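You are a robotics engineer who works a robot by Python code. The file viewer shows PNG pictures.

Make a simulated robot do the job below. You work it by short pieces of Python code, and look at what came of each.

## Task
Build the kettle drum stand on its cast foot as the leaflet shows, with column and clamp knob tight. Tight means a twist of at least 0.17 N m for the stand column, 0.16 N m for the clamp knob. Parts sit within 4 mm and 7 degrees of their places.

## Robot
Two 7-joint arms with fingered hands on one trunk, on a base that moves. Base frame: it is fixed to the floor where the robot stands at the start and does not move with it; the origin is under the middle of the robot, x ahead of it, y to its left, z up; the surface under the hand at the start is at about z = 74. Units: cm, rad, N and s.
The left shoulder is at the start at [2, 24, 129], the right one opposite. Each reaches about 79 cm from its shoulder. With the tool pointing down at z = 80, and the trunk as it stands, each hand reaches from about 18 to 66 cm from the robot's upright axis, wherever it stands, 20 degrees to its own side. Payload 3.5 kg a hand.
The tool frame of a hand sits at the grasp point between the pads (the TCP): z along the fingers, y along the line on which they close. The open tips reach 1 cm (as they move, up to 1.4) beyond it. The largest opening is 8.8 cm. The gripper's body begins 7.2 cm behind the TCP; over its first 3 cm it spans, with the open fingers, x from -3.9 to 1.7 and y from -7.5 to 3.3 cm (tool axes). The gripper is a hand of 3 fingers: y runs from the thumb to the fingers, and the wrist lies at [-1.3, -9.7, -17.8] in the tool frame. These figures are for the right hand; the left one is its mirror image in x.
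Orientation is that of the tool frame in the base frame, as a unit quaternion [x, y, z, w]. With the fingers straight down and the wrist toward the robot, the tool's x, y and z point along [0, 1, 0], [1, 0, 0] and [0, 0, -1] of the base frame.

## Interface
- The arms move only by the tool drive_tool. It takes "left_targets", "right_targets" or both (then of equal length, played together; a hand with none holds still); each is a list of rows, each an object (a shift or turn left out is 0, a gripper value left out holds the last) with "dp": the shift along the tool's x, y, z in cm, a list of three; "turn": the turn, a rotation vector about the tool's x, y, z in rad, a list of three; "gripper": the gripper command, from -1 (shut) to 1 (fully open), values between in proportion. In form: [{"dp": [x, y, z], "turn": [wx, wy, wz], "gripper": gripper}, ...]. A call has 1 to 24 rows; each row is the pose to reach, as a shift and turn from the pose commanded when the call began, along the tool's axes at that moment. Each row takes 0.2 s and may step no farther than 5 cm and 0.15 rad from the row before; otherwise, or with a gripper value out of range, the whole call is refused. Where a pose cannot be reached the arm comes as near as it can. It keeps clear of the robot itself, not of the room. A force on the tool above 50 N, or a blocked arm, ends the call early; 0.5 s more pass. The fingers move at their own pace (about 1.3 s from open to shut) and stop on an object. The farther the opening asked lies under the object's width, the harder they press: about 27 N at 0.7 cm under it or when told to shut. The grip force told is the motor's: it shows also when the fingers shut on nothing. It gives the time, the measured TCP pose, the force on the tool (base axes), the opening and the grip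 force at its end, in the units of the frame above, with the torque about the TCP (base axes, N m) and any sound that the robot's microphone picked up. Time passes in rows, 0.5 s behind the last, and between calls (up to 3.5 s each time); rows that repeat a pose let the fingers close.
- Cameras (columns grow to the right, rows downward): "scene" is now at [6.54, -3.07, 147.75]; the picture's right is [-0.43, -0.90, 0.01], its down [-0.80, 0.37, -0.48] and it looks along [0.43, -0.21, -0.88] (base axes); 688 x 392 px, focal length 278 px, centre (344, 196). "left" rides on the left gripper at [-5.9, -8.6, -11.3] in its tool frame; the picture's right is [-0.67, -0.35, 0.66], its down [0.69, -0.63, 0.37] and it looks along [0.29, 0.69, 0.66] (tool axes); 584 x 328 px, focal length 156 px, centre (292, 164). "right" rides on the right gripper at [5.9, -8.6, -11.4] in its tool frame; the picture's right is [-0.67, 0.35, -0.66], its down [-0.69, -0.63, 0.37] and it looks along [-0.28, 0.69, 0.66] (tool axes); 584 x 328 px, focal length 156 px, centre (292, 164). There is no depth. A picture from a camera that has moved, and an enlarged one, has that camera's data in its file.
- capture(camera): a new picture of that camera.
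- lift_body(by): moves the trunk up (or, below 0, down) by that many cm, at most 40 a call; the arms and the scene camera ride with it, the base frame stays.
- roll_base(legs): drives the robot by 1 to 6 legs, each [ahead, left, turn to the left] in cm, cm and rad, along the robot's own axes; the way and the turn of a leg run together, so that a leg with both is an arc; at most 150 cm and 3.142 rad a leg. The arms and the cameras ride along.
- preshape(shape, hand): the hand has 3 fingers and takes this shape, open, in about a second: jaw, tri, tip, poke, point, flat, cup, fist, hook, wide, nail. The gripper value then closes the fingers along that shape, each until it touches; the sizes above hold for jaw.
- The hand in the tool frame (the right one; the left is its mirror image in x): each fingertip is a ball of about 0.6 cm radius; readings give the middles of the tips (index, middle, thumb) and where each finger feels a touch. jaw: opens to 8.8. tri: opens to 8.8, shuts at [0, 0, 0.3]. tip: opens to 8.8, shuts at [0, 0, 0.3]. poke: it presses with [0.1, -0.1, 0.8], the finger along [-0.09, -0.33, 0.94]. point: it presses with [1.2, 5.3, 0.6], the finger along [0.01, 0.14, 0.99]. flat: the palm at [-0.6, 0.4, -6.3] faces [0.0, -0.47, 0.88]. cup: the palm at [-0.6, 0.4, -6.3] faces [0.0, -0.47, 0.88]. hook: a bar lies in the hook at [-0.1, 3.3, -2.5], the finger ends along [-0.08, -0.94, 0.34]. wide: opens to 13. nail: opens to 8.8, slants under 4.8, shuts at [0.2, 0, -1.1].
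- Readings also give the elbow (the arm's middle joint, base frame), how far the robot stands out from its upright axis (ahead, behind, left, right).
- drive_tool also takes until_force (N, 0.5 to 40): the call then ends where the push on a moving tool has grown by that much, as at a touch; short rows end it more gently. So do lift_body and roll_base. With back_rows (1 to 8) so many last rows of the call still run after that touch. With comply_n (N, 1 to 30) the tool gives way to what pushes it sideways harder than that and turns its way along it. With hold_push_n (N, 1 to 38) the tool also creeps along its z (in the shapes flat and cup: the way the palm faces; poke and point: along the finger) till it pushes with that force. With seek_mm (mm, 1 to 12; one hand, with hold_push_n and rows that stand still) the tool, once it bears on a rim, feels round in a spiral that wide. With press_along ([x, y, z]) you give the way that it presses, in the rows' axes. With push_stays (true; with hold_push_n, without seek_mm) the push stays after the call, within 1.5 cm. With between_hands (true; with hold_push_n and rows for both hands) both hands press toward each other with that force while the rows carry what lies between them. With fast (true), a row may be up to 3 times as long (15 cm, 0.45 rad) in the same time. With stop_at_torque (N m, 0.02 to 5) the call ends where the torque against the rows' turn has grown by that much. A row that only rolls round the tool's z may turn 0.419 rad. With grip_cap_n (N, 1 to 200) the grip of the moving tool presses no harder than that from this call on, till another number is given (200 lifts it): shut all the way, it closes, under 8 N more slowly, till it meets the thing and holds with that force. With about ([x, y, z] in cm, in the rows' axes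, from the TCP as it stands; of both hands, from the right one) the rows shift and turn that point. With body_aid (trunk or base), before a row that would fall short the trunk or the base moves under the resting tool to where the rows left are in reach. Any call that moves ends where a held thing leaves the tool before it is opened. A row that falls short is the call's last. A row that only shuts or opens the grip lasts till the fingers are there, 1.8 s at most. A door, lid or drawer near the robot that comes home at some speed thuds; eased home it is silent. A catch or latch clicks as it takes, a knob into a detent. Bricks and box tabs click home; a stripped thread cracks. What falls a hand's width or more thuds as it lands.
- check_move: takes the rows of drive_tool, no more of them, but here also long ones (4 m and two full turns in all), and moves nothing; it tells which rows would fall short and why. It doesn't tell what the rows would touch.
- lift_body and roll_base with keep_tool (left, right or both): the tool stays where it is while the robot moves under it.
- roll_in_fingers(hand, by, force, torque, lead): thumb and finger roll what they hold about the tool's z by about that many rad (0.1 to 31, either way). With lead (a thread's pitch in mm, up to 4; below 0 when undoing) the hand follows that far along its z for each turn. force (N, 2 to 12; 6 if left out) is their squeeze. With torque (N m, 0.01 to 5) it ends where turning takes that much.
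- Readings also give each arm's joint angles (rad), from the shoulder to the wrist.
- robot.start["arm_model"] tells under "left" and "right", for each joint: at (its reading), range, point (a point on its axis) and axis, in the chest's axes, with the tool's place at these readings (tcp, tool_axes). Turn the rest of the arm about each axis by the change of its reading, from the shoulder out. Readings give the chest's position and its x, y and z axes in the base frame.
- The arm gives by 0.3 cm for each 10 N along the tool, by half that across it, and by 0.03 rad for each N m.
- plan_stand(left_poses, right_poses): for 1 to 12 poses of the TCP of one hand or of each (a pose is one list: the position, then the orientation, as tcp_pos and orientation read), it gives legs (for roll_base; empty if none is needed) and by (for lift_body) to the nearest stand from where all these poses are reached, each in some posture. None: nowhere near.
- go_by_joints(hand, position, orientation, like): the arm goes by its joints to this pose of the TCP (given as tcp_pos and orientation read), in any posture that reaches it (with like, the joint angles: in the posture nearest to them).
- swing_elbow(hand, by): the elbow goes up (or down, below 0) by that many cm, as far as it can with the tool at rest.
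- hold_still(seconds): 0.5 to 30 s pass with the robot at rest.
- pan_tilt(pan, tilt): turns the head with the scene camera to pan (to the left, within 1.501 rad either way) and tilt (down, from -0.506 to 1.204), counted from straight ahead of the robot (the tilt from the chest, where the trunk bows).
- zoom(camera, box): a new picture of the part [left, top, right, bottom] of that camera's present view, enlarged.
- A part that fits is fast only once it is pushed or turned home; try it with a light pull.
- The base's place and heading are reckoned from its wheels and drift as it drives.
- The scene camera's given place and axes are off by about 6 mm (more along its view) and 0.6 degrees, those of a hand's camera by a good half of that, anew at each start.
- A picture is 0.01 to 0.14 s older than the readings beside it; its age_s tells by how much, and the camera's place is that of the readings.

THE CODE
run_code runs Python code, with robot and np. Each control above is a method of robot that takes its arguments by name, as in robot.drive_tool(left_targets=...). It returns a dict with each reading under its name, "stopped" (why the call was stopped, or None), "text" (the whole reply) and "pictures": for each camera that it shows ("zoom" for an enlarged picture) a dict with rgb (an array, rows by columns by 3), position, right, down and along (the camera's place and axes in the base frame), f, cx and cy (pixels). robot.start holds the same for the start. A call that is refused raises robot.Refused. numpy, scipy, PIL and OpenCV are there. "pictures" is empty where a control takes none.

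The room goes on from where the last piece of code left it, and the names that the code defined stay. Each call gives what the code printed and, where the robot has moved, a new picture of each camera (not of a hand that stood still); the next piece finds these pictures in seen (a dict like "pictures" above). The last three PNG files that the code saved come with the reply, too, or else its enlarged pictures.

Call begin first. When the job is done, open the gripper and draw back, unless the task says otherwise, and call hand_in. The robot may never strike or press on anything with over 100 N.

Request:
begin()

```text
The code runs in /workdir/runs/start0.
t: 0.0
left_tcp_pos: [39.1, 10.16, 98.38]
left_orientation: [0.707, 0.707, 0.0, -0.001]
left_contact_force: [-0.3, 0.4, -0.6]
left_torque: [-0.03, -0.06, -0.02]
left_opening: 8.76
left_gripper_force: 0.1
left_shape: jaw
left_fingertips: [[-0.53, 4.91, 0.23], [0.91, 5.0, 0.36], [-0.01, -4.99, 0.11]]
left_joint angles: [0.133, -0.093, -0.361, 2.159, 0.412, -2.059, 0.97]
left_elbow: [7.66, 20.04, 99.64]
right_tcp_pos: [41.0, -25.23, 97.93]
right_orientation: [0.707, 0.707, -0.001, -0.001]
right_contact_force: [1.0, 0.2, 0.4]
right_torque: [0.0, -0.01, 0.0]
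right_opening: 8.73
right_gripper_force: 0.0
right_shape: jaw
right_fingertips: [[0.52, 4.94, 0.15], [-0.91, 4.98, 0.31], [0.01, -4.95, 0.09]]
right_joint angles: [0.115, 0.178, 0.019, 2.185, 0.796, -1.984, 0.768]
right_elbow: [7.81, -29.18, 99.74]
trunk travel left (down, up): [-36.5, 9.0]
robot x, y, heading: [0.03, 0.0, -0.004]
stands out: [47.4, 23.0, 29.9, 34.8]
chest position: [-2.2, -0.09, 129.01]
chest axes: [[0.9997, 0.0, -0.024], [0.0, 1.0, 0.0006], [0.024, -0.0006, 0.9997]]
head pan, tilt: [-0.445, 1.051]
at 0 s; pictures: scene, right, left
```

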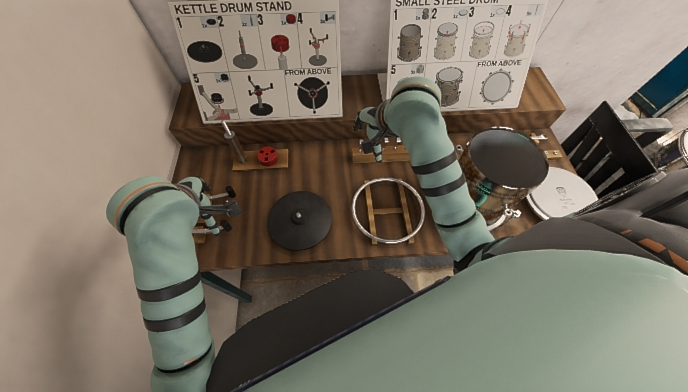

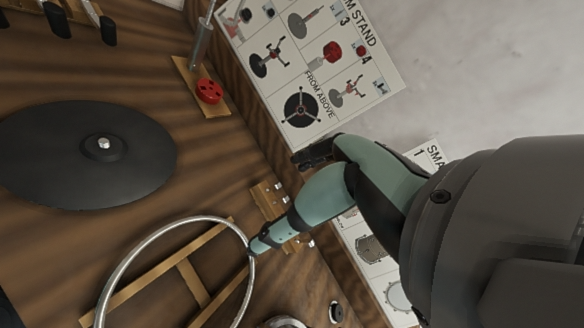

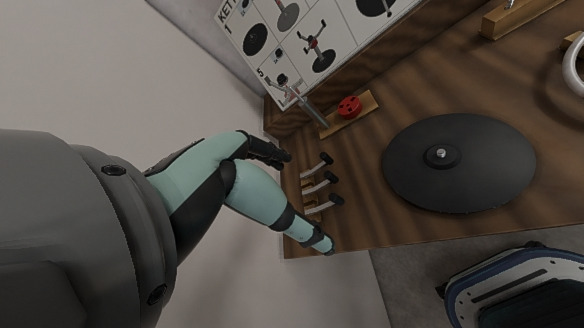

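```python
from PIL import Image
import json
def save(p,name):
    Image.fromarray(p['rgb']).save(name)
r=robot.zoom(camera='scene',box=[170,0,350,125]); save(r['pictures']['zoom'],'leaf.png')
print({k:v for k,v in r['pictures']['zoom'].items() if k!='rgb'}, r['pictures']['zoom']['rgb'].shape)
r=robot.zoom(camera='scene',box=[170,110,350,260]); save(r['pictures']['zoom'],'parts.png')
print(robot.start.keys())
print(robot.start['arm_model'])
```

```text
{'position': array([  6.54,  -3.07, 147.75]), 'right': array([-0.4307, -0.9024,  0.0098]), 'down': array([-0.795 ,  0.3743, -0.4773]), 'along': array([ 0.4271, -0.2134, -0.8787]), 'f': 870.2, 'cx': 607.4, 'cy': 614.7, 'age_s': 0.021} (392, 688, 3)
dict_keys(['stopped', 'text', 't', 'left_tcp_pos', 'left_orientation', 'left_contact_force', 'left_torque', 'left_opening', 'left_gripper_force', 'left_shape', 'left_fingertips', 'left_joint angles', 'left_elbow', 'right_tcp_pos', 'right_orientation', 'right_contact_force', 'right_torque', 'right_opening', 'right_gripper_force', 'right_shape', 'right_fingertips', 'right_joint angles', 'right_elbow', 'trunk travel left (down, up)', 'robot x, y, heading', 'stands out', 'chest position', 'chest axes', 'head pan, tilt', 'pictures', 'arm_model'])
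{'left': {'at': [0.13334, -0.09233, -0.36198, 2.15915, 0.41137, -2.05931, 0.97005], 'range': [[-1.15192, 2.96706], [-0.40143, 2.56563], [-2.56563, 2.56563], [0.03491, 2.51327], [-2.86234, 2.86234], [-2.86234, 2.86234], [-3.00197, 3.00197]], 'point': [[3.86, 17.37, 0.11], [4.12, 24.11, 0.12], [5.24, 23.25, -8.8], [10.48, 20.12, -29.19], [18.52, 16.79, -25.15], [31.88, 11.53, -12.04], [35.29, 11.53, -16.36]], 'axis': [[0.0003, -0.9555, -0.295], [0.991, -0.0392, 0.1281], [-0.1239, 0.0952, 0.9877], [-0.3986, -0.9163, 0.0383], [-0.6872, 0.2707, -0.6742], [-0.8704, -0.4897, -0.0513], [-0.6209, 0.0001, 0.7839]], 'slides': [False, False, False, False, False, False, False], 'tcp': [41.99, 10.26, -29.59], 'tool_axes': [[-0.0002, 1.0, -0.0003], [0.9997, 0.0002, 0.0241], [0.0241, -0.0002, -0.9997]]}, 'right': {'at': [0.11449, 0.17872, 0.0192, 2.18463, 0.79587, -1.98444, 0.76742], 'range': [[-1.15192, 2.96706], [-0.40143, 2.56563], [-2.56563, 2.56563], [0.03491, 2.51327], [-2.86234, 2.86234], [-2.86234, 2.86234], [-3.00197, 3.00197]], 'point': [[3.86, -17.23, 0.13], [4.08, -23.96, 0.14], [5.12, -25.56, -8.69], [10.4, -29.23, -28.97], [19.15, -28.58, -25.09], [33.65, -26.37, -12.34], [37.07, -26.37, -16.65]], 'axis': [[-0.0003, -0.9552, 0.2961], [-0.9933, -0.0338, -0.1102], [0.1145, -0.1765, -0.9776], [-0.0054, -0.9842, 0.177], [0.7462, 0.1139, 0.6559], [0.7818, -0.6232, -0.0186], [0.6207, -0.0005, -0.7841]], 'slides': [False, False, False, False, False, False, False], 'tcp': [43.76, -25.11, -29.88], 'tool_axes': [[0.0001, 1.0, -0.0006], [0.9997, -0.0001, 0.0238], [0.0238, -0.0006, -0.9997]]}}
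at 0 s; pictures: leaf.png, parts.png
```

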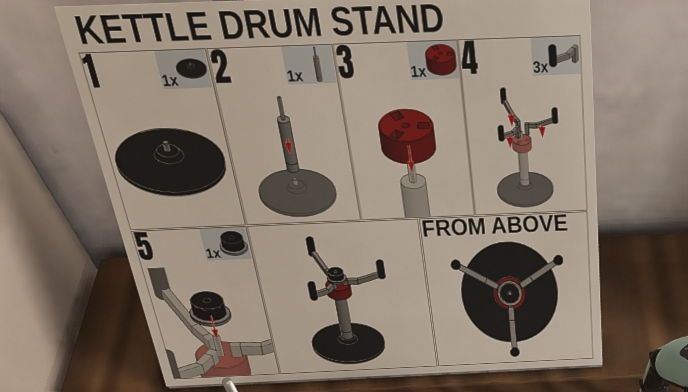

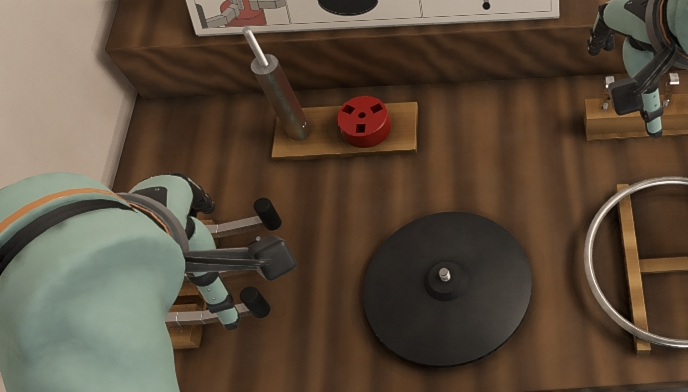

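```python
r=robot.zoom(camera='scene',box=[172,12,262,68]); save(r['pictures']['zoom'],'l1.png')
r=robot.zoom(camera='scene',box=[250,8,345,68]); save(r['pictures']['zoom'],'l2.png')
r=robot.zoom(camera='scene',box=[190,65,345,125]); save(r['pictures']['zoom'],'l3.png')
```

```text
at 0 s; pictures: l1.png, l2.png, l3.png
```

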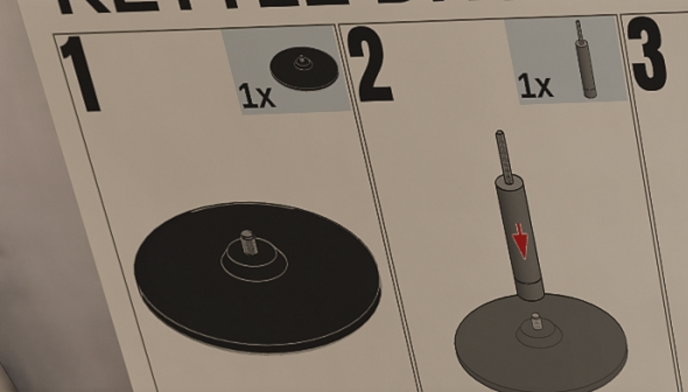

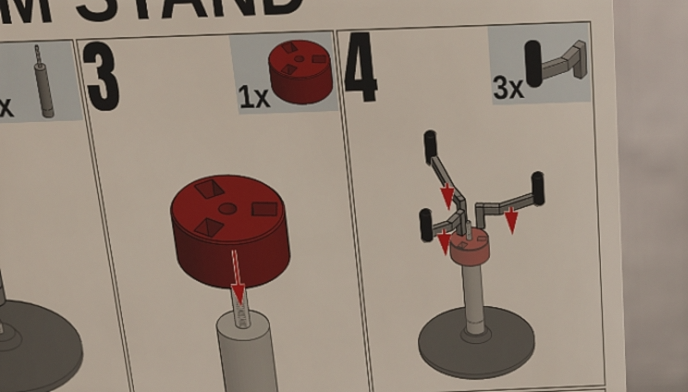

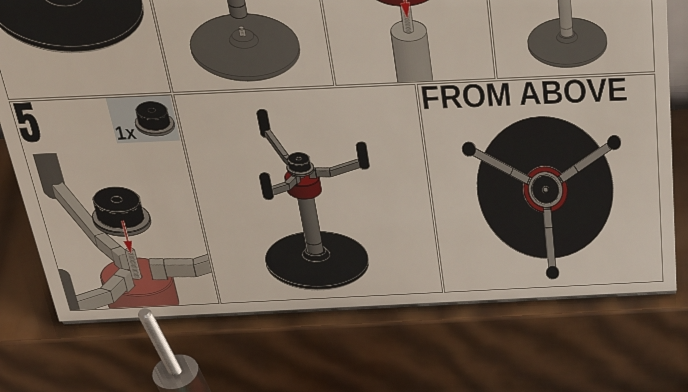

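```python
from scipy.spatial.transform import Rotation as Rot
import cv2
np.set_printoptions(precision=3,suppress=True,linewidth=150)
last=dict(robot.start)
def ray(p,u,v):
    d=np.array(p['along'])+np.array(p['right'])*(u-p['cx'])/p['f']+np.array(p['down'])*(v-p['cy'])/p['f']
    return np.array(p['position'],float), d/np.linalg.norm(d)
def onz(p,u,v,z):
    o,d=ray(p,u,v); return o+d*(z-o[2])/d[2]
def proj(p,X):
    X=np.atleast_2d(np.array(X,float))-np.array(p['position'])
    z=X@np.array(p['along'])
    return np.stack([p['cx']+p['f']*(X@np.array(p['right']))/z,p['cy']+p['f']*(X@np.array(p['down']))/z],-1).squeeze()
def tri(obs):
    A=np.zeros((3,3));b=np.zeros(3);rs=[]
    for p,u,v in obs:
        o,d=ray(p,u,v);M=np.eye(3)-np.outer(d,d);A+=M;b+=M@o;rs.append((o,M))
    X=np.linalg.solve(A,b)
    return X,[float(np.linalg.norm(M@(X-o))) for o,M in rs]
def zoom(cam,box,name=None):
    p=robot.zoom(camera=cam,box=[int(round(b)) for b in box])['pictures']['zoom']
    if name: save(p,name)
    return p
z1=zoom('scene',[350,90,600,250],'a.png')
z2=zoom('right',[230,220,400,328],'b.png')
z3=zoom('left',[260,80,400,240],'c.png')
```

```text
at 0 s; pictures: a.png, b.png, c.png
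```

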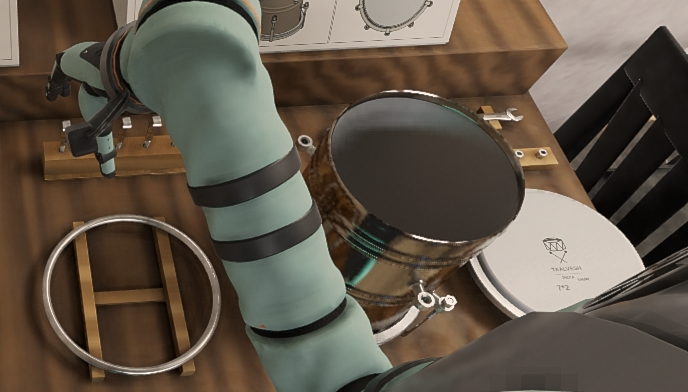

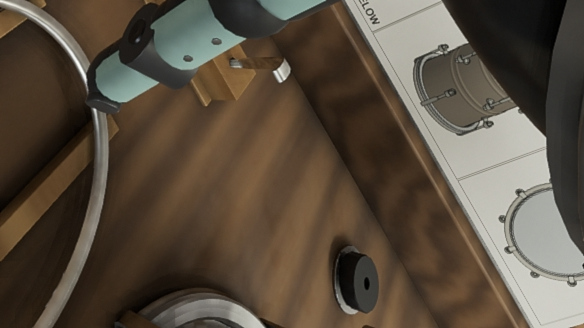

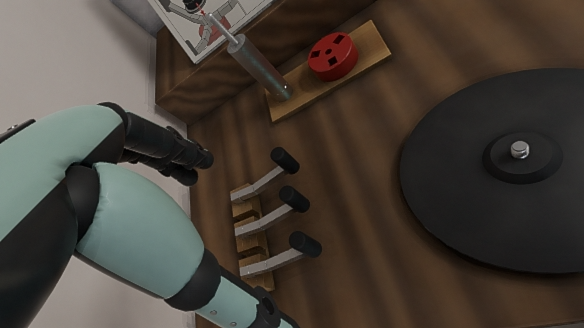

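```python
S=robot.start['pictures']
sc,L,R=S['scene'],S['left'],S['right']
for n,uv in dict(edge1=(200,270),edge2=(450,254),back1=(180,146),back2=(350,140),foot=(300,221),ring=(388,211),col=(243,163),hub=(267,158),wallL=(165,185)).items():
    print(n,onz(sc,*uv,74))
print('stud',tri([(sc,298,215),(L,442,152),(R,104,142)]))
print('hub',tri([(sc,267,154),(L,348,105),(R,209,88)]))
print('coltop',tri([(sc,224,122),(L,280,80)]))
print('knob',onz(R,334,312,75), onz(z2,366,283,76.5))
print('arms',[onz(L,*uv,82) for uv in [(326,157),(330,176),(335,198)]])
print('rack',[onz(L,*uv,76) for uv in [(303,176),(303,193),(305,213)]])
```

```text
edge1 [38.533 22.802 74.   ]
edge2 [ 13.835 -39.378  74.   ]
back1 [82.728 20.248 74.   ]
back2 [ 61.06  -32.153  74.   ]
foot [40.391 -5.993 74.   ]
ring [ 32.337 -30.534  74.   ]
col [67.148  3.231 74.   ]
hub [65.777 -4.359 74.   ]
wallL [69.249 27.061 74.   ]
stud (array([40.457, -5.882, 78.492]), [0.2263788769343467, 0.26877955830533495, 0.09593537470521281])
hub (array([63.002, -4.514, 78.84 ]), [0.34253455751184947, 0.39215632950324547, 0.6282424161759549])
coltop (array([61.797,  2.689, 97.369]), [0.6308616136636556, 0.630861613663656])
knob [ 40.324 -65.204  75.   ] [ 40.456 -65.401  76.5  ]
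arms [array([53.423,  8.087, 82.   ]), array([48.986,  9.972, 82.   ]), array([44.539, 11.781, 82.   ])]
rack [array([59.178, 17.602, 76.   ]), array([54.733, 20.163, 76.   ]), array([49.676, 22.321, 76.   ])]
at 0 s; pictures: none, as the robot has not moved
```

```python
def upd(r):
    global last
    for k,v in r.items():
        if k not in('pictures',): last[k]=v
    return r
def pose(h):
    return np.array(last[h+'_tcp_pos'],float), Rot.from_quat(last[h+'_orientation'])
R0=Rot.from_matrix(np.array([[0,1,0],[1,0,0],[0,0,-1]],float).T)
def Rdown(yaw_deg,pitch=0,roll=0):
    # yaw: heading of tool y (thumb->fingers)
    return Rot.from_euler('z',yaw_deg,degrees=True)*R0*Rot.from_euler('xy',[pitch,roll],degrees=True)
def rows_to(h,pos=None,R=None,step=3.0,astep=0.12,grip=None,nmin=1,frm=None):
    p0,r0=frm if frm else pose(h)
    pos=p0 if pos is None else np.array(pos,float)
    R=r0 if R is None else R
    dp=r0.inv().apply(pos-p0); w=(r0.inv()*R).as_rotvec()
    n=int(max(nmin,np.ceil(np.linalg.norm(dp)/step),np.ceil(np.linalg.norm(w)/astep)))
    rows=[]
    for i in range(1,n+1):
        row=dict(dp=[float(x) for x in dp*i/n],turn=[float(x) for x in w*i/n])
        if grip is not None: row['gripper']=float(grip)
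        rows.append(row)
    return rows
def brief(h,r=None):
    r=r or last
    p,Rr=pose(h); M=Rr.as_matrix()
    print(h,'t',r.get('t'),'pos',p,'yaw %.1f'%np.degrees(np.arctan2(M[1,1],M[0,1])),'z',M[:,2],'F',r.get(h+'_contact_force'),'T',r.get(h+'_torque'),'open',r.get(h+'_opening'),'gf',r.get(h+'_gripper_force'),'stop:',r.get('stopped'))
def goto(h,pos=None,R=None,step=3.0,astep=0.12,grip=None,nmin=1,quiet=False,**kw):
    p0,r0=pose(h)
    pos=p0 if pos is None else np.array(pos,float); R=r0 if R is None else R
    while True:
        rows=rows_to(h,pos,R,step,astep,grip,nmin)
        more=len(rows)>24
        r=upd(robot.drive_tool(**{h+'_targets':rows[:24]},**kw))
        if r['stopped'] or not more: break
    if not quiet: brief(h,r)
    return r
def chk(h,pos=None,R=None):
    r=robot.check_move(**{h+'_targets':rows_to(h,pos,R,step=20,astep=0.5)})
    print(r['text']); return r
r=goto('left',[30,2,108],Rdown(0))
print(r['text'])
```

```text
left t 1.8 pos [38.92  9.73 97.93] yaw 0.1 z [-0.003  0.003 -1.   ] F [-0.3, 0.1, -0.5] T [-0.02, -0.01, -0.04] open 8.79 gf 0.2 stop: stopped in row 1 (left hand): the arm was blocked; the commanded pose is now the measured one
t: 1.8
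left_tcp_pos: [38.92, 9.73, 97.93]
left_orientation: [0.707, 0.708, 0.0, -0.002]
left_contact_force: [-0.3, 0.1, -0.5]
left_torque: [-0.02, -0.01, -0.04]
left_opening: 8.79
left_gripper_force: 0.2
left_shape: jaw
left_fingertips: [[-0.53, 4.91, 0.23], [0.91, 5.0, 0.36], [-0.01, -4.99, 0.11]]
left_joint angles: [0.695, 0.677, -1.011, 2.187, 0.991, -2.026, 1.988]
left_elbow: [22.33, 38.7, 111.32]
right_tcp_pos: [41.0, -25.1, 97.95]
right_orientation: [0.707, 0.707, -0.001, -0.002]
right_contact_force: [0.0, 0.0, -0.4]
right_torque: [-0.02, 0.03, 0.01]
right_opening: 8.74
right_gripper_force: 0.1
right_shape: jaw
right_fingertips: [[0.52, 4.94, 0.15], [-0.91, 4.98, 0.31], [0.01, -4.95, 0.09]]
right_joint angles: [0.115, 0.178, 0.019, 2.183, 0.798, -1.986, 0.768]
right_elbow: [7.64, -29.37, 100.0]
left joints allow a turn about the tool's z of: [5.585, -0.524]
the left forearm leant on something, up to 55 N
trunk travel left (down, up): [-36.5, 9.0]
robot x, y, heading: [0.04, 0.01, -0.004]
stands out: [47.4, 23.0, 45.4, 34.7]
chest position: [-2.15, -0.0, 129.06]
chest axes: [[0.9997, 0.0, -0.0243], [0.0, 1.0, 0.0003], [0.0243, -0.0003, 0.9997]]
head pan, tilt: [-0.445, 1.051]
stops so far: 1
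stopped in row 1 (left hand): the arm was blocked; the commanded pose is now the measured one
at 2 s; pictures: scene, left
```

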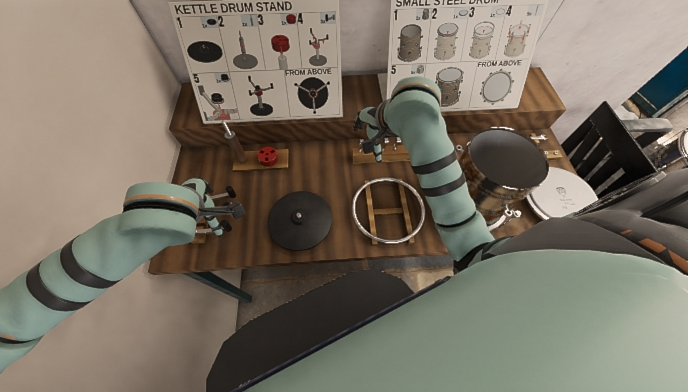

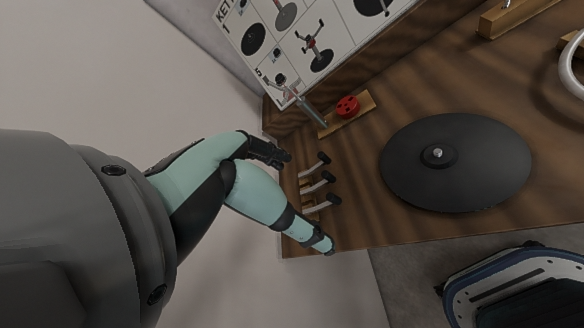

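```python
r=upd(robot.swing_elbow(hand='left',by=-10))
print(r['text'])
r=chk('left',[30,2,108],Rdown(0)); print(r.keys())
r=chk('left',[39,10,106],Rdown(0))
```

```text
t: 3.0
left_tcp_pos: [38.88, 9.7, 97.94]
left_orientation: [0.707, 0.707, -0.001, -0.002]
left_contact_force: [-0.3, -0.7, 0.2]
left_torque: [0.01, -0.01, 0.0]
left_opening: 8.79
left_gripper_force: 0.0
left_shape: jaw
left_fingertips: [[-0.53, 4.91, 0.23], [0.91, 5.0, 0.36], [-0.01, -4.99, 0.11]]
left_joint angles: [0.325, 0.302, -0.609, 2.169, 0.747, -2.159, 1.504]
left_elbow: [13.83, 30.68, 102.15]
right_tcp_pos: [40.97, -25.13, 97.96]
right_orientation: [0.707, 0.707, -0.001, -0.003]
right_contact_force: [0.5, -0.2, 0.2]
right_torque: [0.01, 0.04, 0.03]
right_opening: 8.74
right_gripper_force: 0.0
right_shape: jaw
right_fingertips: [[0.52, 4.94, 0.15], [-0.91, 4.98, 0.31], [0.01, -4.95, 0.09]]
right_joint angles: [0.115, 0.178, 0.021, 2.183, 0.798, -1.986, 0.768]
right_elbow: [7.64, -29.37, 100.0]
trunk travel left (down, up): [-36.5, 9.0]
robot x, y, heading: [0.03, 0.0, -0.004]
stands out: [47.4, 23.0, 37.5, 34.7]
chest position: [-2.19, -0.04, 129.05]
chest axes: [[0.9997, 0.0, -0.0241], [0.0, 1.0, 0.0005], [0.0241, -0.0005, 0.9997]]
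head pan, tilt: [-0.445, 1.051]
stops so far: 1
every row is in reach
left fingertips at the last pose, as now bent (base frame): [[34.7, 1.7, 108.0], [34.8, 3.1, 107.9], [24.8, 2.2, 108.0]]
dict_keys(['stopped', 'text', 'every row is in reach', 'left fingertips at the last pose, as now bent (base frame)', 'pictures'])
every row is in reach
left fingertips at the last pose, as now bent (base frame): [[43.8, 9.7, 106.0], [43.9, 11.1, 105.9], [33.9, 10.2, 106.1]]
at 3 s; pictures: scene
```

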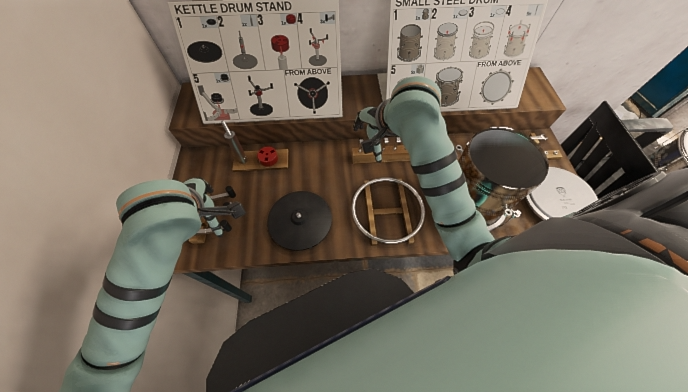

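```python
views={}
for nm,(pa,ti) in dict(l=(0.7,0.8),r=(-1.4,0.9),f=(0.0,0.95)).items():
    upd(robot.pan_tilt(pan=pa,tilt=ti))
    p=robot.capture(camera='scene')['pictures']['scene']; views[nm]=p; save(p,'v_%s.png'%nm)
```

```text
at 9 s; pictures: scene, v_l.png, v_r.png, v_f.png
```

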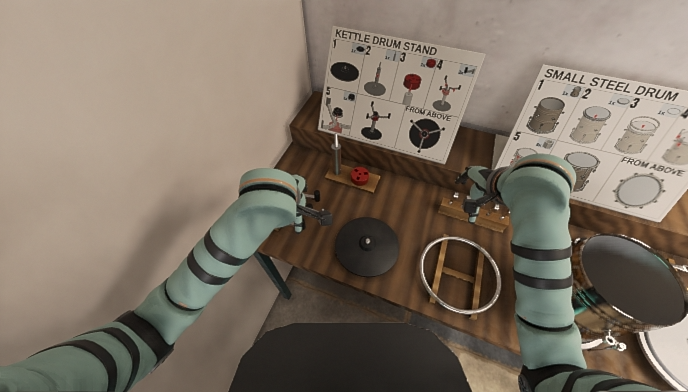

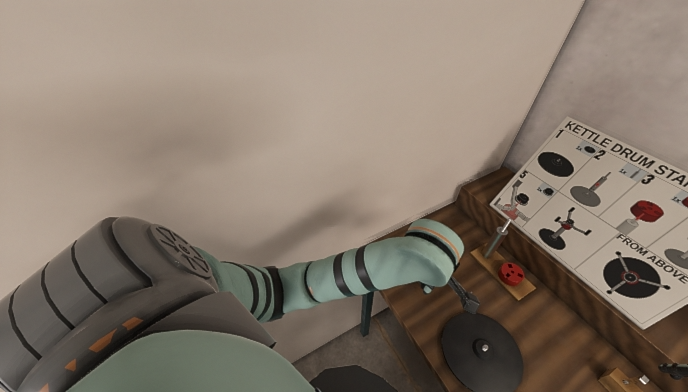

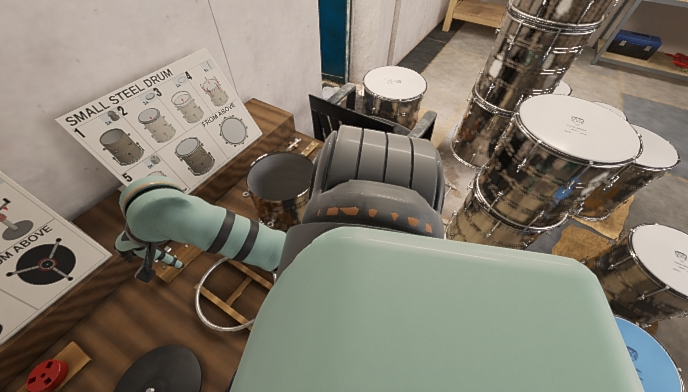

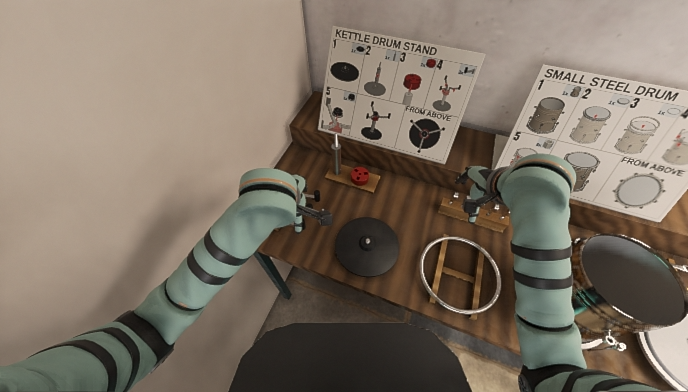

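```python
th=np.radians(-21.7)
N_=np.array([np.cos(th),np.sin(th),0]);L_=np.array([-np.sin(th),np.cos(th),0])
def tb(X): X=np.array(X,float); return np.array([X@N_,X@L_,X[2]])
v=views['r']
for n,uv,z in [('stackbase',(452,215),0),('stackbase2',(470,245),0),('stack2',(455,160),0),('drum3',(600,290),0),('blue',(630,330),30),('blue',(630,330),0),('stacktop',(560,160),90),('stacktop',(560,160),70),('drumtop',(281,177),92),('drumtop edge',(250,190),92)]:
    print(n,z,tb(onz(v,*uv,z)))
v=views['l']
for n,uv,z in [('wallfloor',(300,362),0),('wallfloor',(358,326),0),('tblcorner',(455,205),74),('leg',(364,335),0)]:
    print(n,z,tb(onz(v,*uv,z)))
for n,X in dict(foot=[40.4,-5.9,78.5],hub=[63,-4.5,78.8],col=[62,2.7,97],knob=[40.4,-65.4,76],rack=[54.7,20,76]).items(): print(n,tb(X))
```

```text
stackbase 0 [  -5.111 -132.904    0.   ]
stackbase2 0 [ -21.442 -117.263    0.   ]
stack2 0 [   9.234 -184.397    0.   ]
drum3 0 [ -90.657 -128.27     0.   ]
blue 30 [-82.517 -91.509  30.   ]
blue 0 [-104.445 -112.898    0.   ]
stacktop 90 [-21.258 -94.964  90.   ]
stacktop 70 [ -29.978 -124.893   70.   ]
drumtop 92 [ 44.8   -41.812  92.   ]
drumtop edge 92 [ 48.662 -33.855  92.   ]
wallfloor 0 [-0.585 47.495  0.   ]
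wallfloor 0 [31.815 48.419  0.   ]
tblcorner 74 [69.879 47.452 74.   ]
leg 0 [32.292 43.249  0.   ]
foot [39.718  9.456 78.5  ]
hub [60.199 19.113 78.8  ]
col [56.608 25.433 97.   ]
knob [ 61.718 -45.828  76.   ]
rack [43.429 38.808 76.   ]
at 9 s; pictures: none, as the robot has not moved
```

```python
v=views['f']
a=zoom('scene',[540,210,688,392],'a.png')
for z in (88,92,96,100):
    print(z,tb(onz(sc,507,159,z)),tb(onz(sc,500,190,z)),np.linalg.norm(onz(sc,468,159,z)-onz(sc,548,159,z)))
print(tb(onz(sc,490,230,74)))
r=upd(robot.lift_body(by=8)); brief('left'); brief('right'); print(r['left_elbow'],r['right_elbow'])
upd(robot.pan_tilt(pan=-0.6,tilt=1.05))
```

```text
88 [ 48.084 -47.21   88.   ] [ 38.878 -42.147  88.   ] 21.43810301811364
92 [ 45.348 -44.079  92.   ] [ 36.758 -39.355  92.   ] 20.002916205185528
96 [ 42.611 -40.947  96.   ] [ 34.638 -36.562  96.   ] 18.56772939225743
100 [ 39.875 -37.816 100.   ] [ 32.518 -33.77  100.   ] 17.13254257932932
[ 33.584 -44.642  74.   ]
left t 10.6 pos [ 38.89   9.9  105.87] yaw 0.0 z [-0.004  0.004 -1.   ] F [0.1, -0.1, 0.2] T [-0.04, 0.0, 0.03] open 8.79 gf 0.2 stop: None
right t 10.6 pos [ 41.01 -25.11 105.82] yaw 0.0 z [-0.004  0.001 -1.   ] F [-0.2, 0.5, 0.6] T [0.02, 0.03, -0.01] open 8.74 gf 0.1 stop: None
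[13.3, 30.91, 110.09] [7.44, -26.88, 107.41]
at 12 s; pictures: scene, right, left, a.png
```

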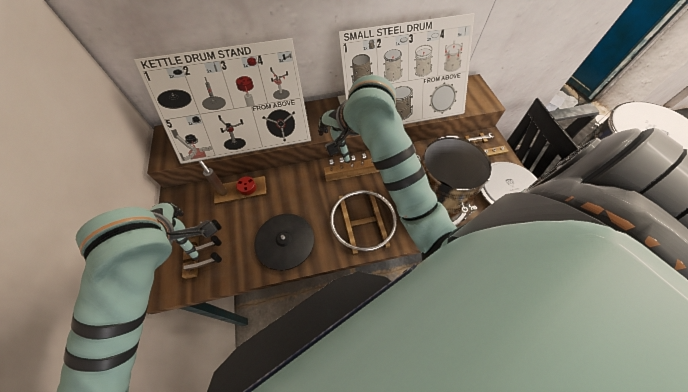

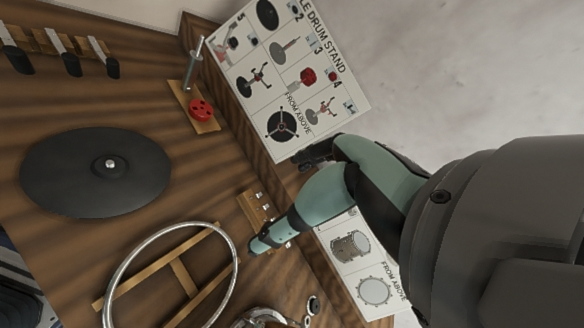

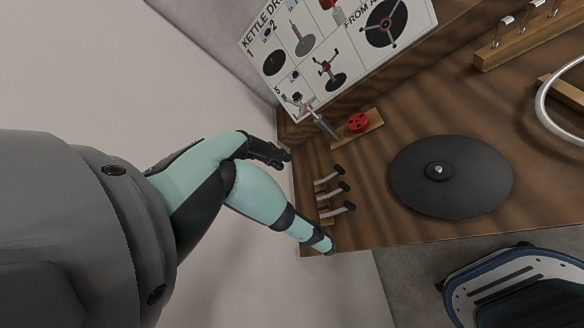

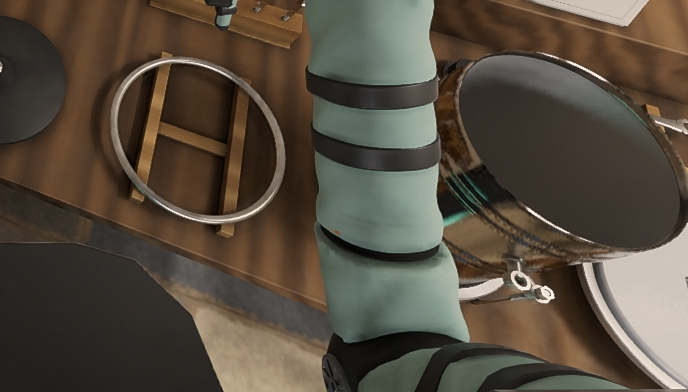

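```python
r=upd(robot.roll_base(legs=[[0,0,-0.375],[0,-15,0]]))
print(r['text'])
upd(robot.pan_tilt(pan=0.35,tilt=1.0))
```

```text
t: 15.1
left_tcp_pos: [34.24, -19.19, 106.05]
left_orientation: [0.827, 0.562, 0.001, -0.002]
left_contact_force: [0.3, 0.3, 0.1]
left_torque: [-0.01, 0.01, 0.01]
left_opening: 8.79
left_gripper_force: 0.0
left_shape: jaw
left_fingertips: [[-0.53, 4.91, 0.23], [0.91, 5.0, 0.36], [-0.01, -4.99, 0.11]]
left_joint angles: [0.318, 0.3, -0.609, 2.145, 0.742, -2.138, 1.491]
left_elbow: [18.13, 9.57, 110.5]
right_tcp_pos: [23.24, -52.67, 105.86]
right_orientation: [0.827, 0.562, 0.001, -0.001]
right_contact_force: [0.5, -0.2, -0.6]
right_torque: [0.01, -0.02, 0.0]
right_opening: 8.74
right_gripper_force: 0.2
right_shape: jaw
right_fingertips: [[0.52, 4.94, 0.15], [-0.91, 4.98, 0.31], [0.01, -4.95, 0.09]]
right_joint angles: [0.115, 0.098, 0.063, 2.155, 0.752, -1.986, 0.684]
right_elbow: [-8.38, -41.87, 107.8]
trunk travel left (down, up): [-44.5, 1.0]
robot x, y, heading: [-5.41, -13.83, -0.371]
stands out: [47.4, 26.4, 37.3, 32.6]
chest position: [-8.16, -13.09, 137.15]
chest axes: [[0.9295, -0.3688, -0.0017], [0.3688, 0.9295, 0.0019], [0.0009, -0.0024, 1.0]]
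head pan, tilt: [-0.599, 1.052]
stops so far: 1
at 17 s; pictures: scene, right, left
```

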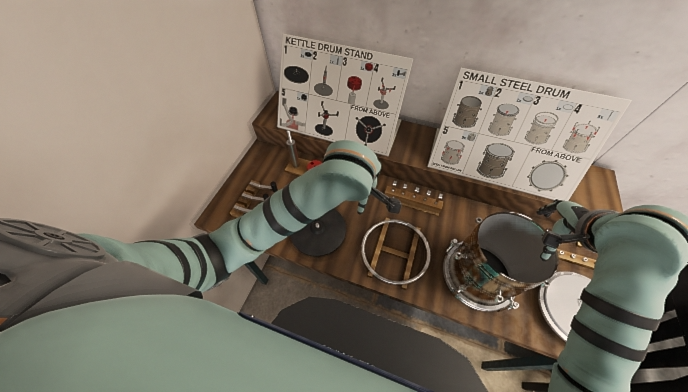

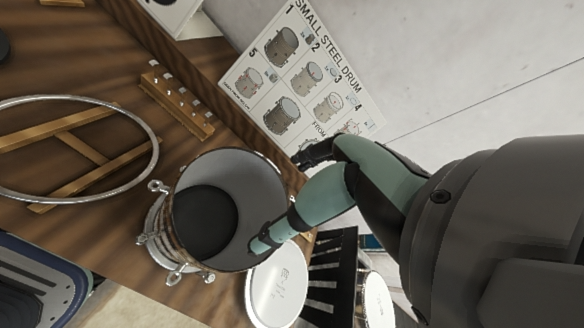

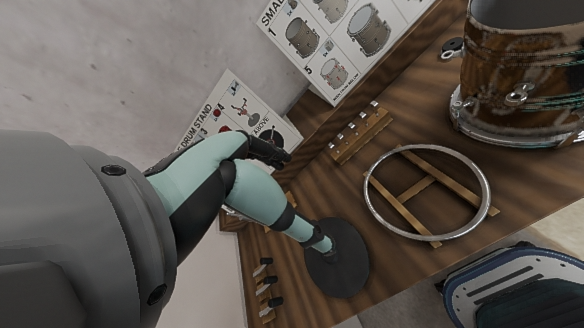

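```python
th=-0.375; TH=np.degrees(th)
N_=np.array([np.cos(th),np.sin(th),0]);L_=np.array([-np.sin(th),np.cos(th),0]);Z_=np.array([0,0,1.])
def T(n,l,z): return n*N_+l*L_+z*Z_
def RT(yaw=0,pitch=0,roll=0): return Rdown(TH+yaw,pitch,roll)
def brief(h,r=None):
    r=r or last
    p,Rr=pose(h); M=Rr.as_matrix()
    print(h,'t',r.get('t'),'T-pos',tb(p),'yaw %.1f'%((np.degrees(np.arctan2(M[1,1],M[0,1]))-TH+180)%360-180),'z',tb(M[:,2]),'F',tb(r.get(h+'_contact_force')).round(1),'T',tb(r.get(h+'_torque')).round(2),'open',r.get(h+'_opening'),'gf',r.get(h+'_gripper_force'),'elb',tb(r.get(h+'_elbow')).round(0),'stop:',r.get('stopped'))
    for ln in r.get('text','').split('\n'):
        if any(w in ln for w in ('leant','sound','touch','short','heard','click','thud','slip')): print('   >>',ln)
db={}
def snap(name,cams=('left',)):
    for c in cams:
        p=robot.capture(camera=c)['pictures'][c]
        p['hand']=pose(c) if c!='scene' else None
        db[name+'_'+c]=p
    return p
r=goto('left',T(41,12,106),RT(0),step=2.5)
r=goto('left',T(41,28,106),RT(0),step=2.5)
print(r['left_joint angles'])
```

```text
left t 19.2 T-pos [ 40.962  11.889 106.2  ] yaw -0.1 z [-0.003 -0.001 -1.   ] F [0.3 0.  0.5] T [0.03 0.   0.01] open 8.79 gf 0.1 elb [  9.  28. 115.] stop: None
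left t 21.1 T-pos [ 40.829  28.172 105.94 ] yaw 0.1 z [ 0.005 -0.003 -1.   ] F [0.5 0.2 0.9] T [ 0.03  0.03 -0.01] open 8.79 gf 0.0 elb [  3.  34. 120.] stop: None
[-0.045, 0.97, 0.042, 1.916, 1.199, -1.326, 0.653]
at 21 s; pictures: scene, left
```

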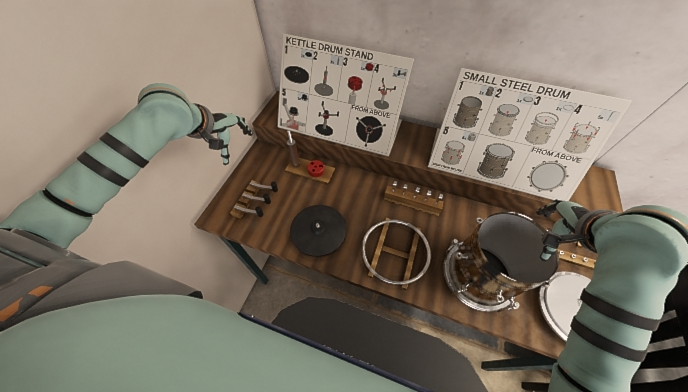

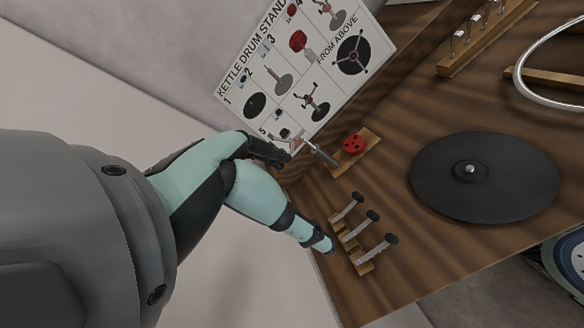

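```python
s_col=zoom('scene',[255,122,370,187],'a.png')
s_rack=zoom('scene',[195,165,310,230],'b.png')
s_foot=zoom('scene',[262,198,377,263],'c.png')
```

```text
at 21 s; pictures: a.png, b.png, c.png
```

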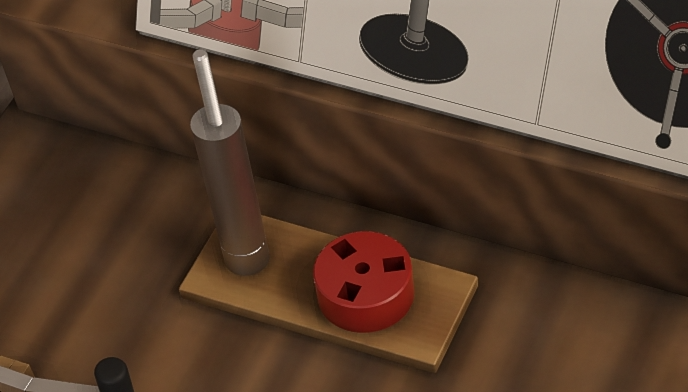

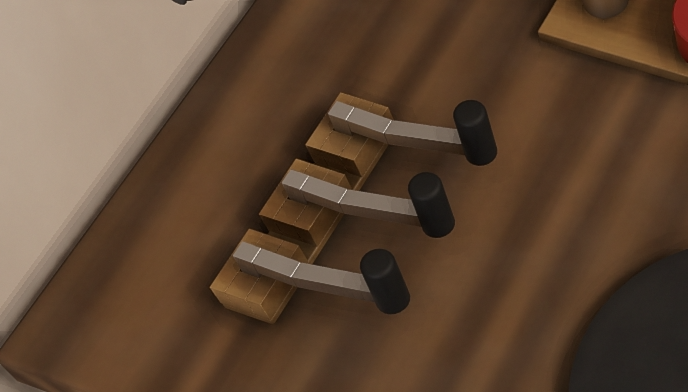

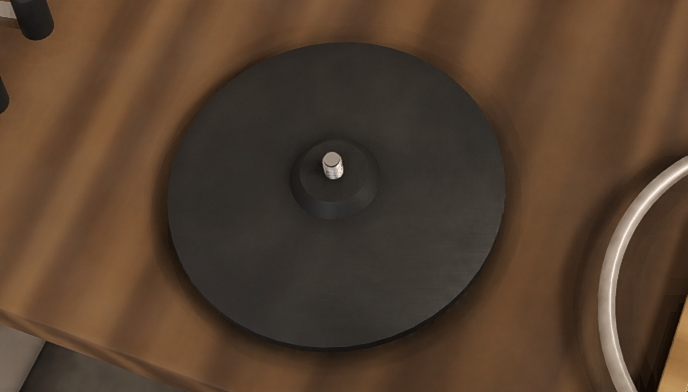

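```python
l_col=zoom('left',[285,122,392,182],'a.png')
l_rack=zoom('left',[285,185,450,278],'b.png')
l_foot=zoom('left',[395,125,570,225],'c.png')
```

```text
at 21 s; pictures: a.png, b.png, c.png
```

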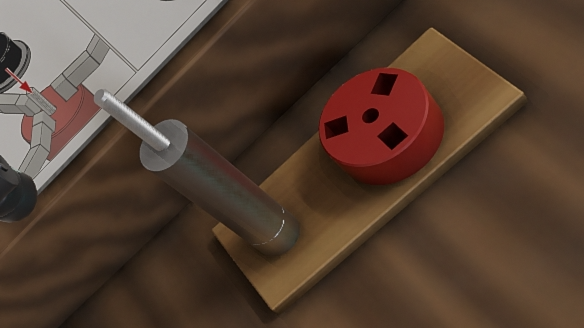

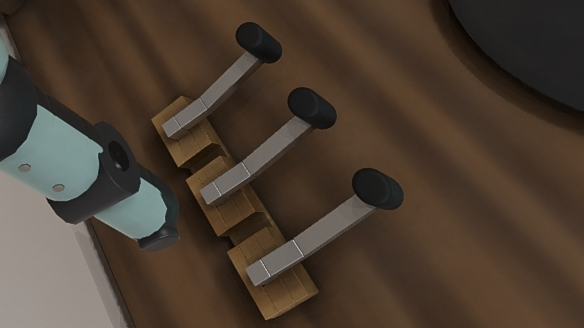

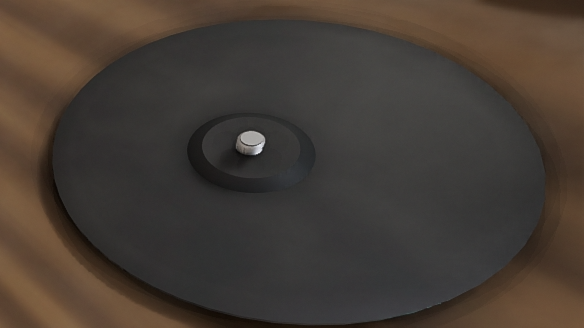

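```python
def ptri(n,obs):
    X,e=tri(obs); print(n,tb(X).round(2),np.round(e,2)); return X
ptri('rodtop',[(s_col,200,54),(l_col,101,95)])
ptri('coltop',[(s_col,216,122),(l_col,163,145)])
ptri('hubc',[(s_col,362,268),(l_col,370,115)])
ptri('slotA',[(s_col,343,249),(l_col,336,127)])
ptri('slotB',[(s_col,394,264),(l_col,384,84)])
ptri('slotC',[(s_col,349,291),(l_col,393,136)])
ptri('boardFL',[(s_col,180,290),(l_col,275,311)])
ptri('boardFR',[(s_col,436,366),(l_col,524,95)])
ptri('boardBR',[(s_col,478,279),(l_col,431,28)])
ptri('stud',[(s_foot,332,159),(l_foot,252,138)])
ptri('pad1',[(s_rack,469,112),(l_rack,249,35)])
ptri('pad2',[(s_rack,425,186),(l_rack,303,101)])
ptri('pad3',[(s_rack,378,263),(l_rack,370,185)])
ptri('ten1',[(s_rack,341,113),(l_rack,173,126)])
ptri('ten2',[(s_rack,295,182),(l_rack,210,194)])
ptri('ten3',[(s_rack,246,254),(l_rack,258,272)])
ptri('bend1',[(s_rack,388,127),(l_rack,205,103)])
ptri('bend2',[(s_rack,342,196),(l_rack,246,168)])
ptri('bend3',[(s_rack,296,270),(l_rack,298,247)])
```

```text
rodtop [62.51 27.36 91.91] [0.01 0.01]
coltop [62.7  27.46 86.49] [0.02 0.02]
hubc [62.45 19.17 77.03] [0.01 0.01]
slotA [63.39 20.83 77.08] [0.02 0.02]
slotB [63.42 17.47 76.97] [0.01 0.01]
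slotC [60.49 19.2  77.02] [0.04 0.04]
boardFL [59.18 30.5  73.79] [0.02 0.02]
boardFR [59.09 13.17 73.92] [0.07 0.07]
boardBR [66.25 13.13 74.08] [0.04 0.04]
stud [40.51  9.17 77.8 ] [0.14 0.14]
pad1 [47.82 27.63 81.58] [0.07 0.07]
pad2 [42.77 27.64 81.47] [0.05 0.05]
pad3 [37.66 27.66 81.49] [0.1 0.1]
ten1 [47.96 37.16 76.84] [0.02 0.02]
ten2 [42.95 37.51 76.4 ] [0.08 0.08]
ten3 [37.67 37.24 76.91] [0.04 0.04]
bend1 [47.83 33.97 77.06] [0.04 0.04]
bend2 [42.8  34.13 76.96] [0.04 0.04]
bend3 [37.68 34.14 76.91] [0.09 0.09]
at 21 s; pictures: none, as the robot has not moved
```

```python
import time
SZ=dict(scene=(688,392),left=(584,328),right=(584,328))
def hires(cam,k=4,tiles=None):
    W,H=SZ[cam]; w,h=W//k,H//k
    big=np.zeros((H*k,W*k,3),np.uint8); info=None
    for j in range(k):
        for i in range(k):
            if tiles is not None and (i,j) not in tiles: continue
            p=zoom(cam,[i*w,j*h,(i+1)*w,(j+1)*h])
            big[j*H:(j+1)*H,i*W:(i+1)*W]=p['rgb']
            cur=(p['f'],p['cx']+i*W,p['cy']+j*H)
            if info is None: info=dict(p); info['f'],info['cx'],info['cy']=cur
            elif np.abs(np.array(cur)-[info['f'],info['cx'],info['cy']]).max()>0.3: print('mismatch',i,j,cur)
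    info['rgb']=big; info['cam']=cam
    info['hand']=pose(cam) if cam!='scene' else None
    return info
t0=time.time()
p=hires('left',4); print(time.time()-t0,{k:v for k,v in p.items() if k!='rgb'})
save(p,'a.png'); db['L0']=p
t0=time.time()
p=hires('scene',4); print(time.time()-t0,{k:v for k,v in p.items() if k!='rgb'}); db['S0']=p
Image.fromarray(p['rgb']).resize((1376,784)).save('b.png')
```

```text
9.470164775848389 {'position': array([ 38.1 ,   8.96, 117.38]), 'right': array([-0.566, -0.499, -0.656]), 'down': array([-0.335,  0.867, -0.37 ]), 'along': array([ 0.753,  0.011, -0.658]), 'f': 625.6, 'cx': 1168.0, 'cy': 656.0, 'age_s': 0.037, 'cam': 'left', 'hand': (array([ 48.31,  11.26, 105.94]), Rotation.from_matrix(array([[ 0.364,  0.931,  0.003],
                            [ 0.931, -0.364, -0.005],
                            [-0.003,  0.005, -1.   ]])))}
10.350662469863892 {'position': array([  1.14, -13.61, 156.41]), 'right': array([-0.028, -1.   ,  0.001]), 'down': array([-0.841,  0.023, -0.54 ]), 'along': array([ 0.54 , -0.015, -0.842]), 'f': 1110.0, 'cx': 1376.0, 'cy': 784.0, 'age_s': 0.044, 'cam': 'scene', 'hand': None}
at 21 s; pictures: b.png
```

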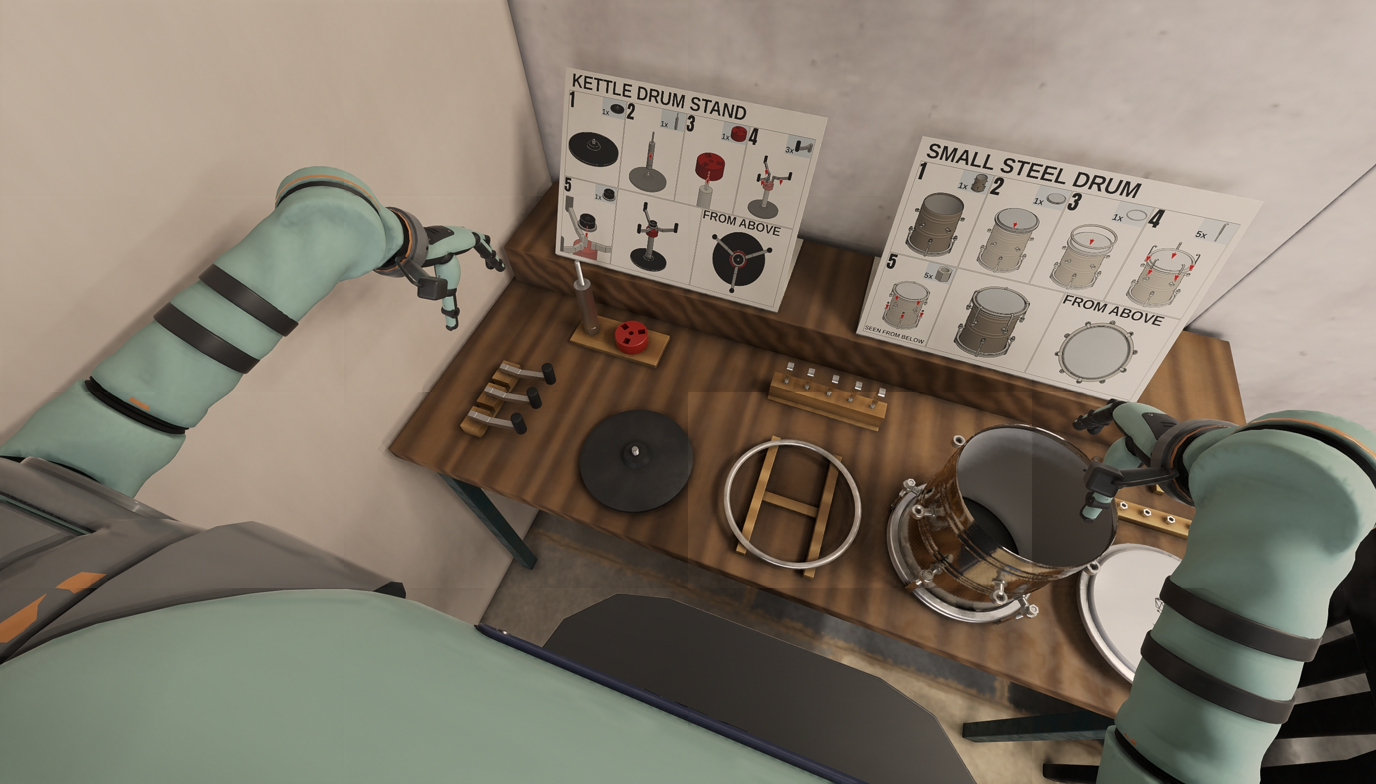

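```python
plan=[('L1',T(47,18,102),RT(-30)),('L2',T(50,10,100),RT(20)),('L3',T(50,5,96),RT(55)),('L4',T(42,12,90),RT(35))]
for nm,P,Rr in plan:
    r=goto('left',P,Rr,step=2.5,astep=0.1)
    if r['stopped']: break
    upd(robot.hold_still(seconds=0.5))
    db[nm]=hires('left',4)
    print(last['left_joint angles'])
def sheet(names,out,w=876):
    ims=[Image.fromarray(db[n]['rgb']) for n in names]
    h=int(w*ims[0].size[1]/ims[0].size[0]); nr=(len(ims)+1)//2
    S_=Image.new('RGB',(2*w,nr*h))
    for i,im in enumerate(ims): S_.paste(im.resize((w,h),Image.LANCZOS),((i%2)*w,(i//2)*h))
    S_.save(out)
sheet([n for n,_,_ in plan if n in db],'a.png')
```

```text
left t 22.9 T-pos [ 47.156  17.831 102.01 ] yaw -30.0 z [-0.004  0.005 -1.   ] F [ 0.2 -0.  -0.4] T [ 0.01 -0.01 -0.02] open 8.79 gf 0.1 elb [ 12.  30. 118.] stop: None
[0.272, 0.827, -0.234, 1.66, 1.368, -1.276, 0.115]
left t 26.2 T-pos [49.948  9.946 99.95 ] yaw 19.9 z [ 0.001 -0.003 -1.   ] F [-0.1  0.9 -0.1] T [-0.01 -0.   -0.01] open 8.79 gf 0.0 elb [ 14.  19. 111.] stop: None
[0.339, 0.389, -0.3, 1.705, 0.559, -1.695, 1.278]
left t 28.7 T-pos [50.056  5.002 96.14 ] yaw 54.9 z [-0.002  0.004 -1.   ] F [ 0.5  1.2 -0.1] T [0.01 0.02 0.01] open 8.79 gf 0.0 elb [ 18.  10. 112.] stop: None
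[0.463, 0.124, -0.37, 1.398, 0.319, -2.016, 2.025]
left t 30.7 T-pos [41.864 12.137 89.88 ] yaw 35.2 z [ 0.005 -0.006 -1.   ] F [-1.1  0.4 -0.1] T [-0.    0.01 -0.02] open 8.79 gf 0.2 elb [  9.  23. 111.] stop: None
[0.171, 0.527, -0.576, 1.689, 0.384, -1.588, 1.784]
at 31 s; pictures: scene, left, a.png
```

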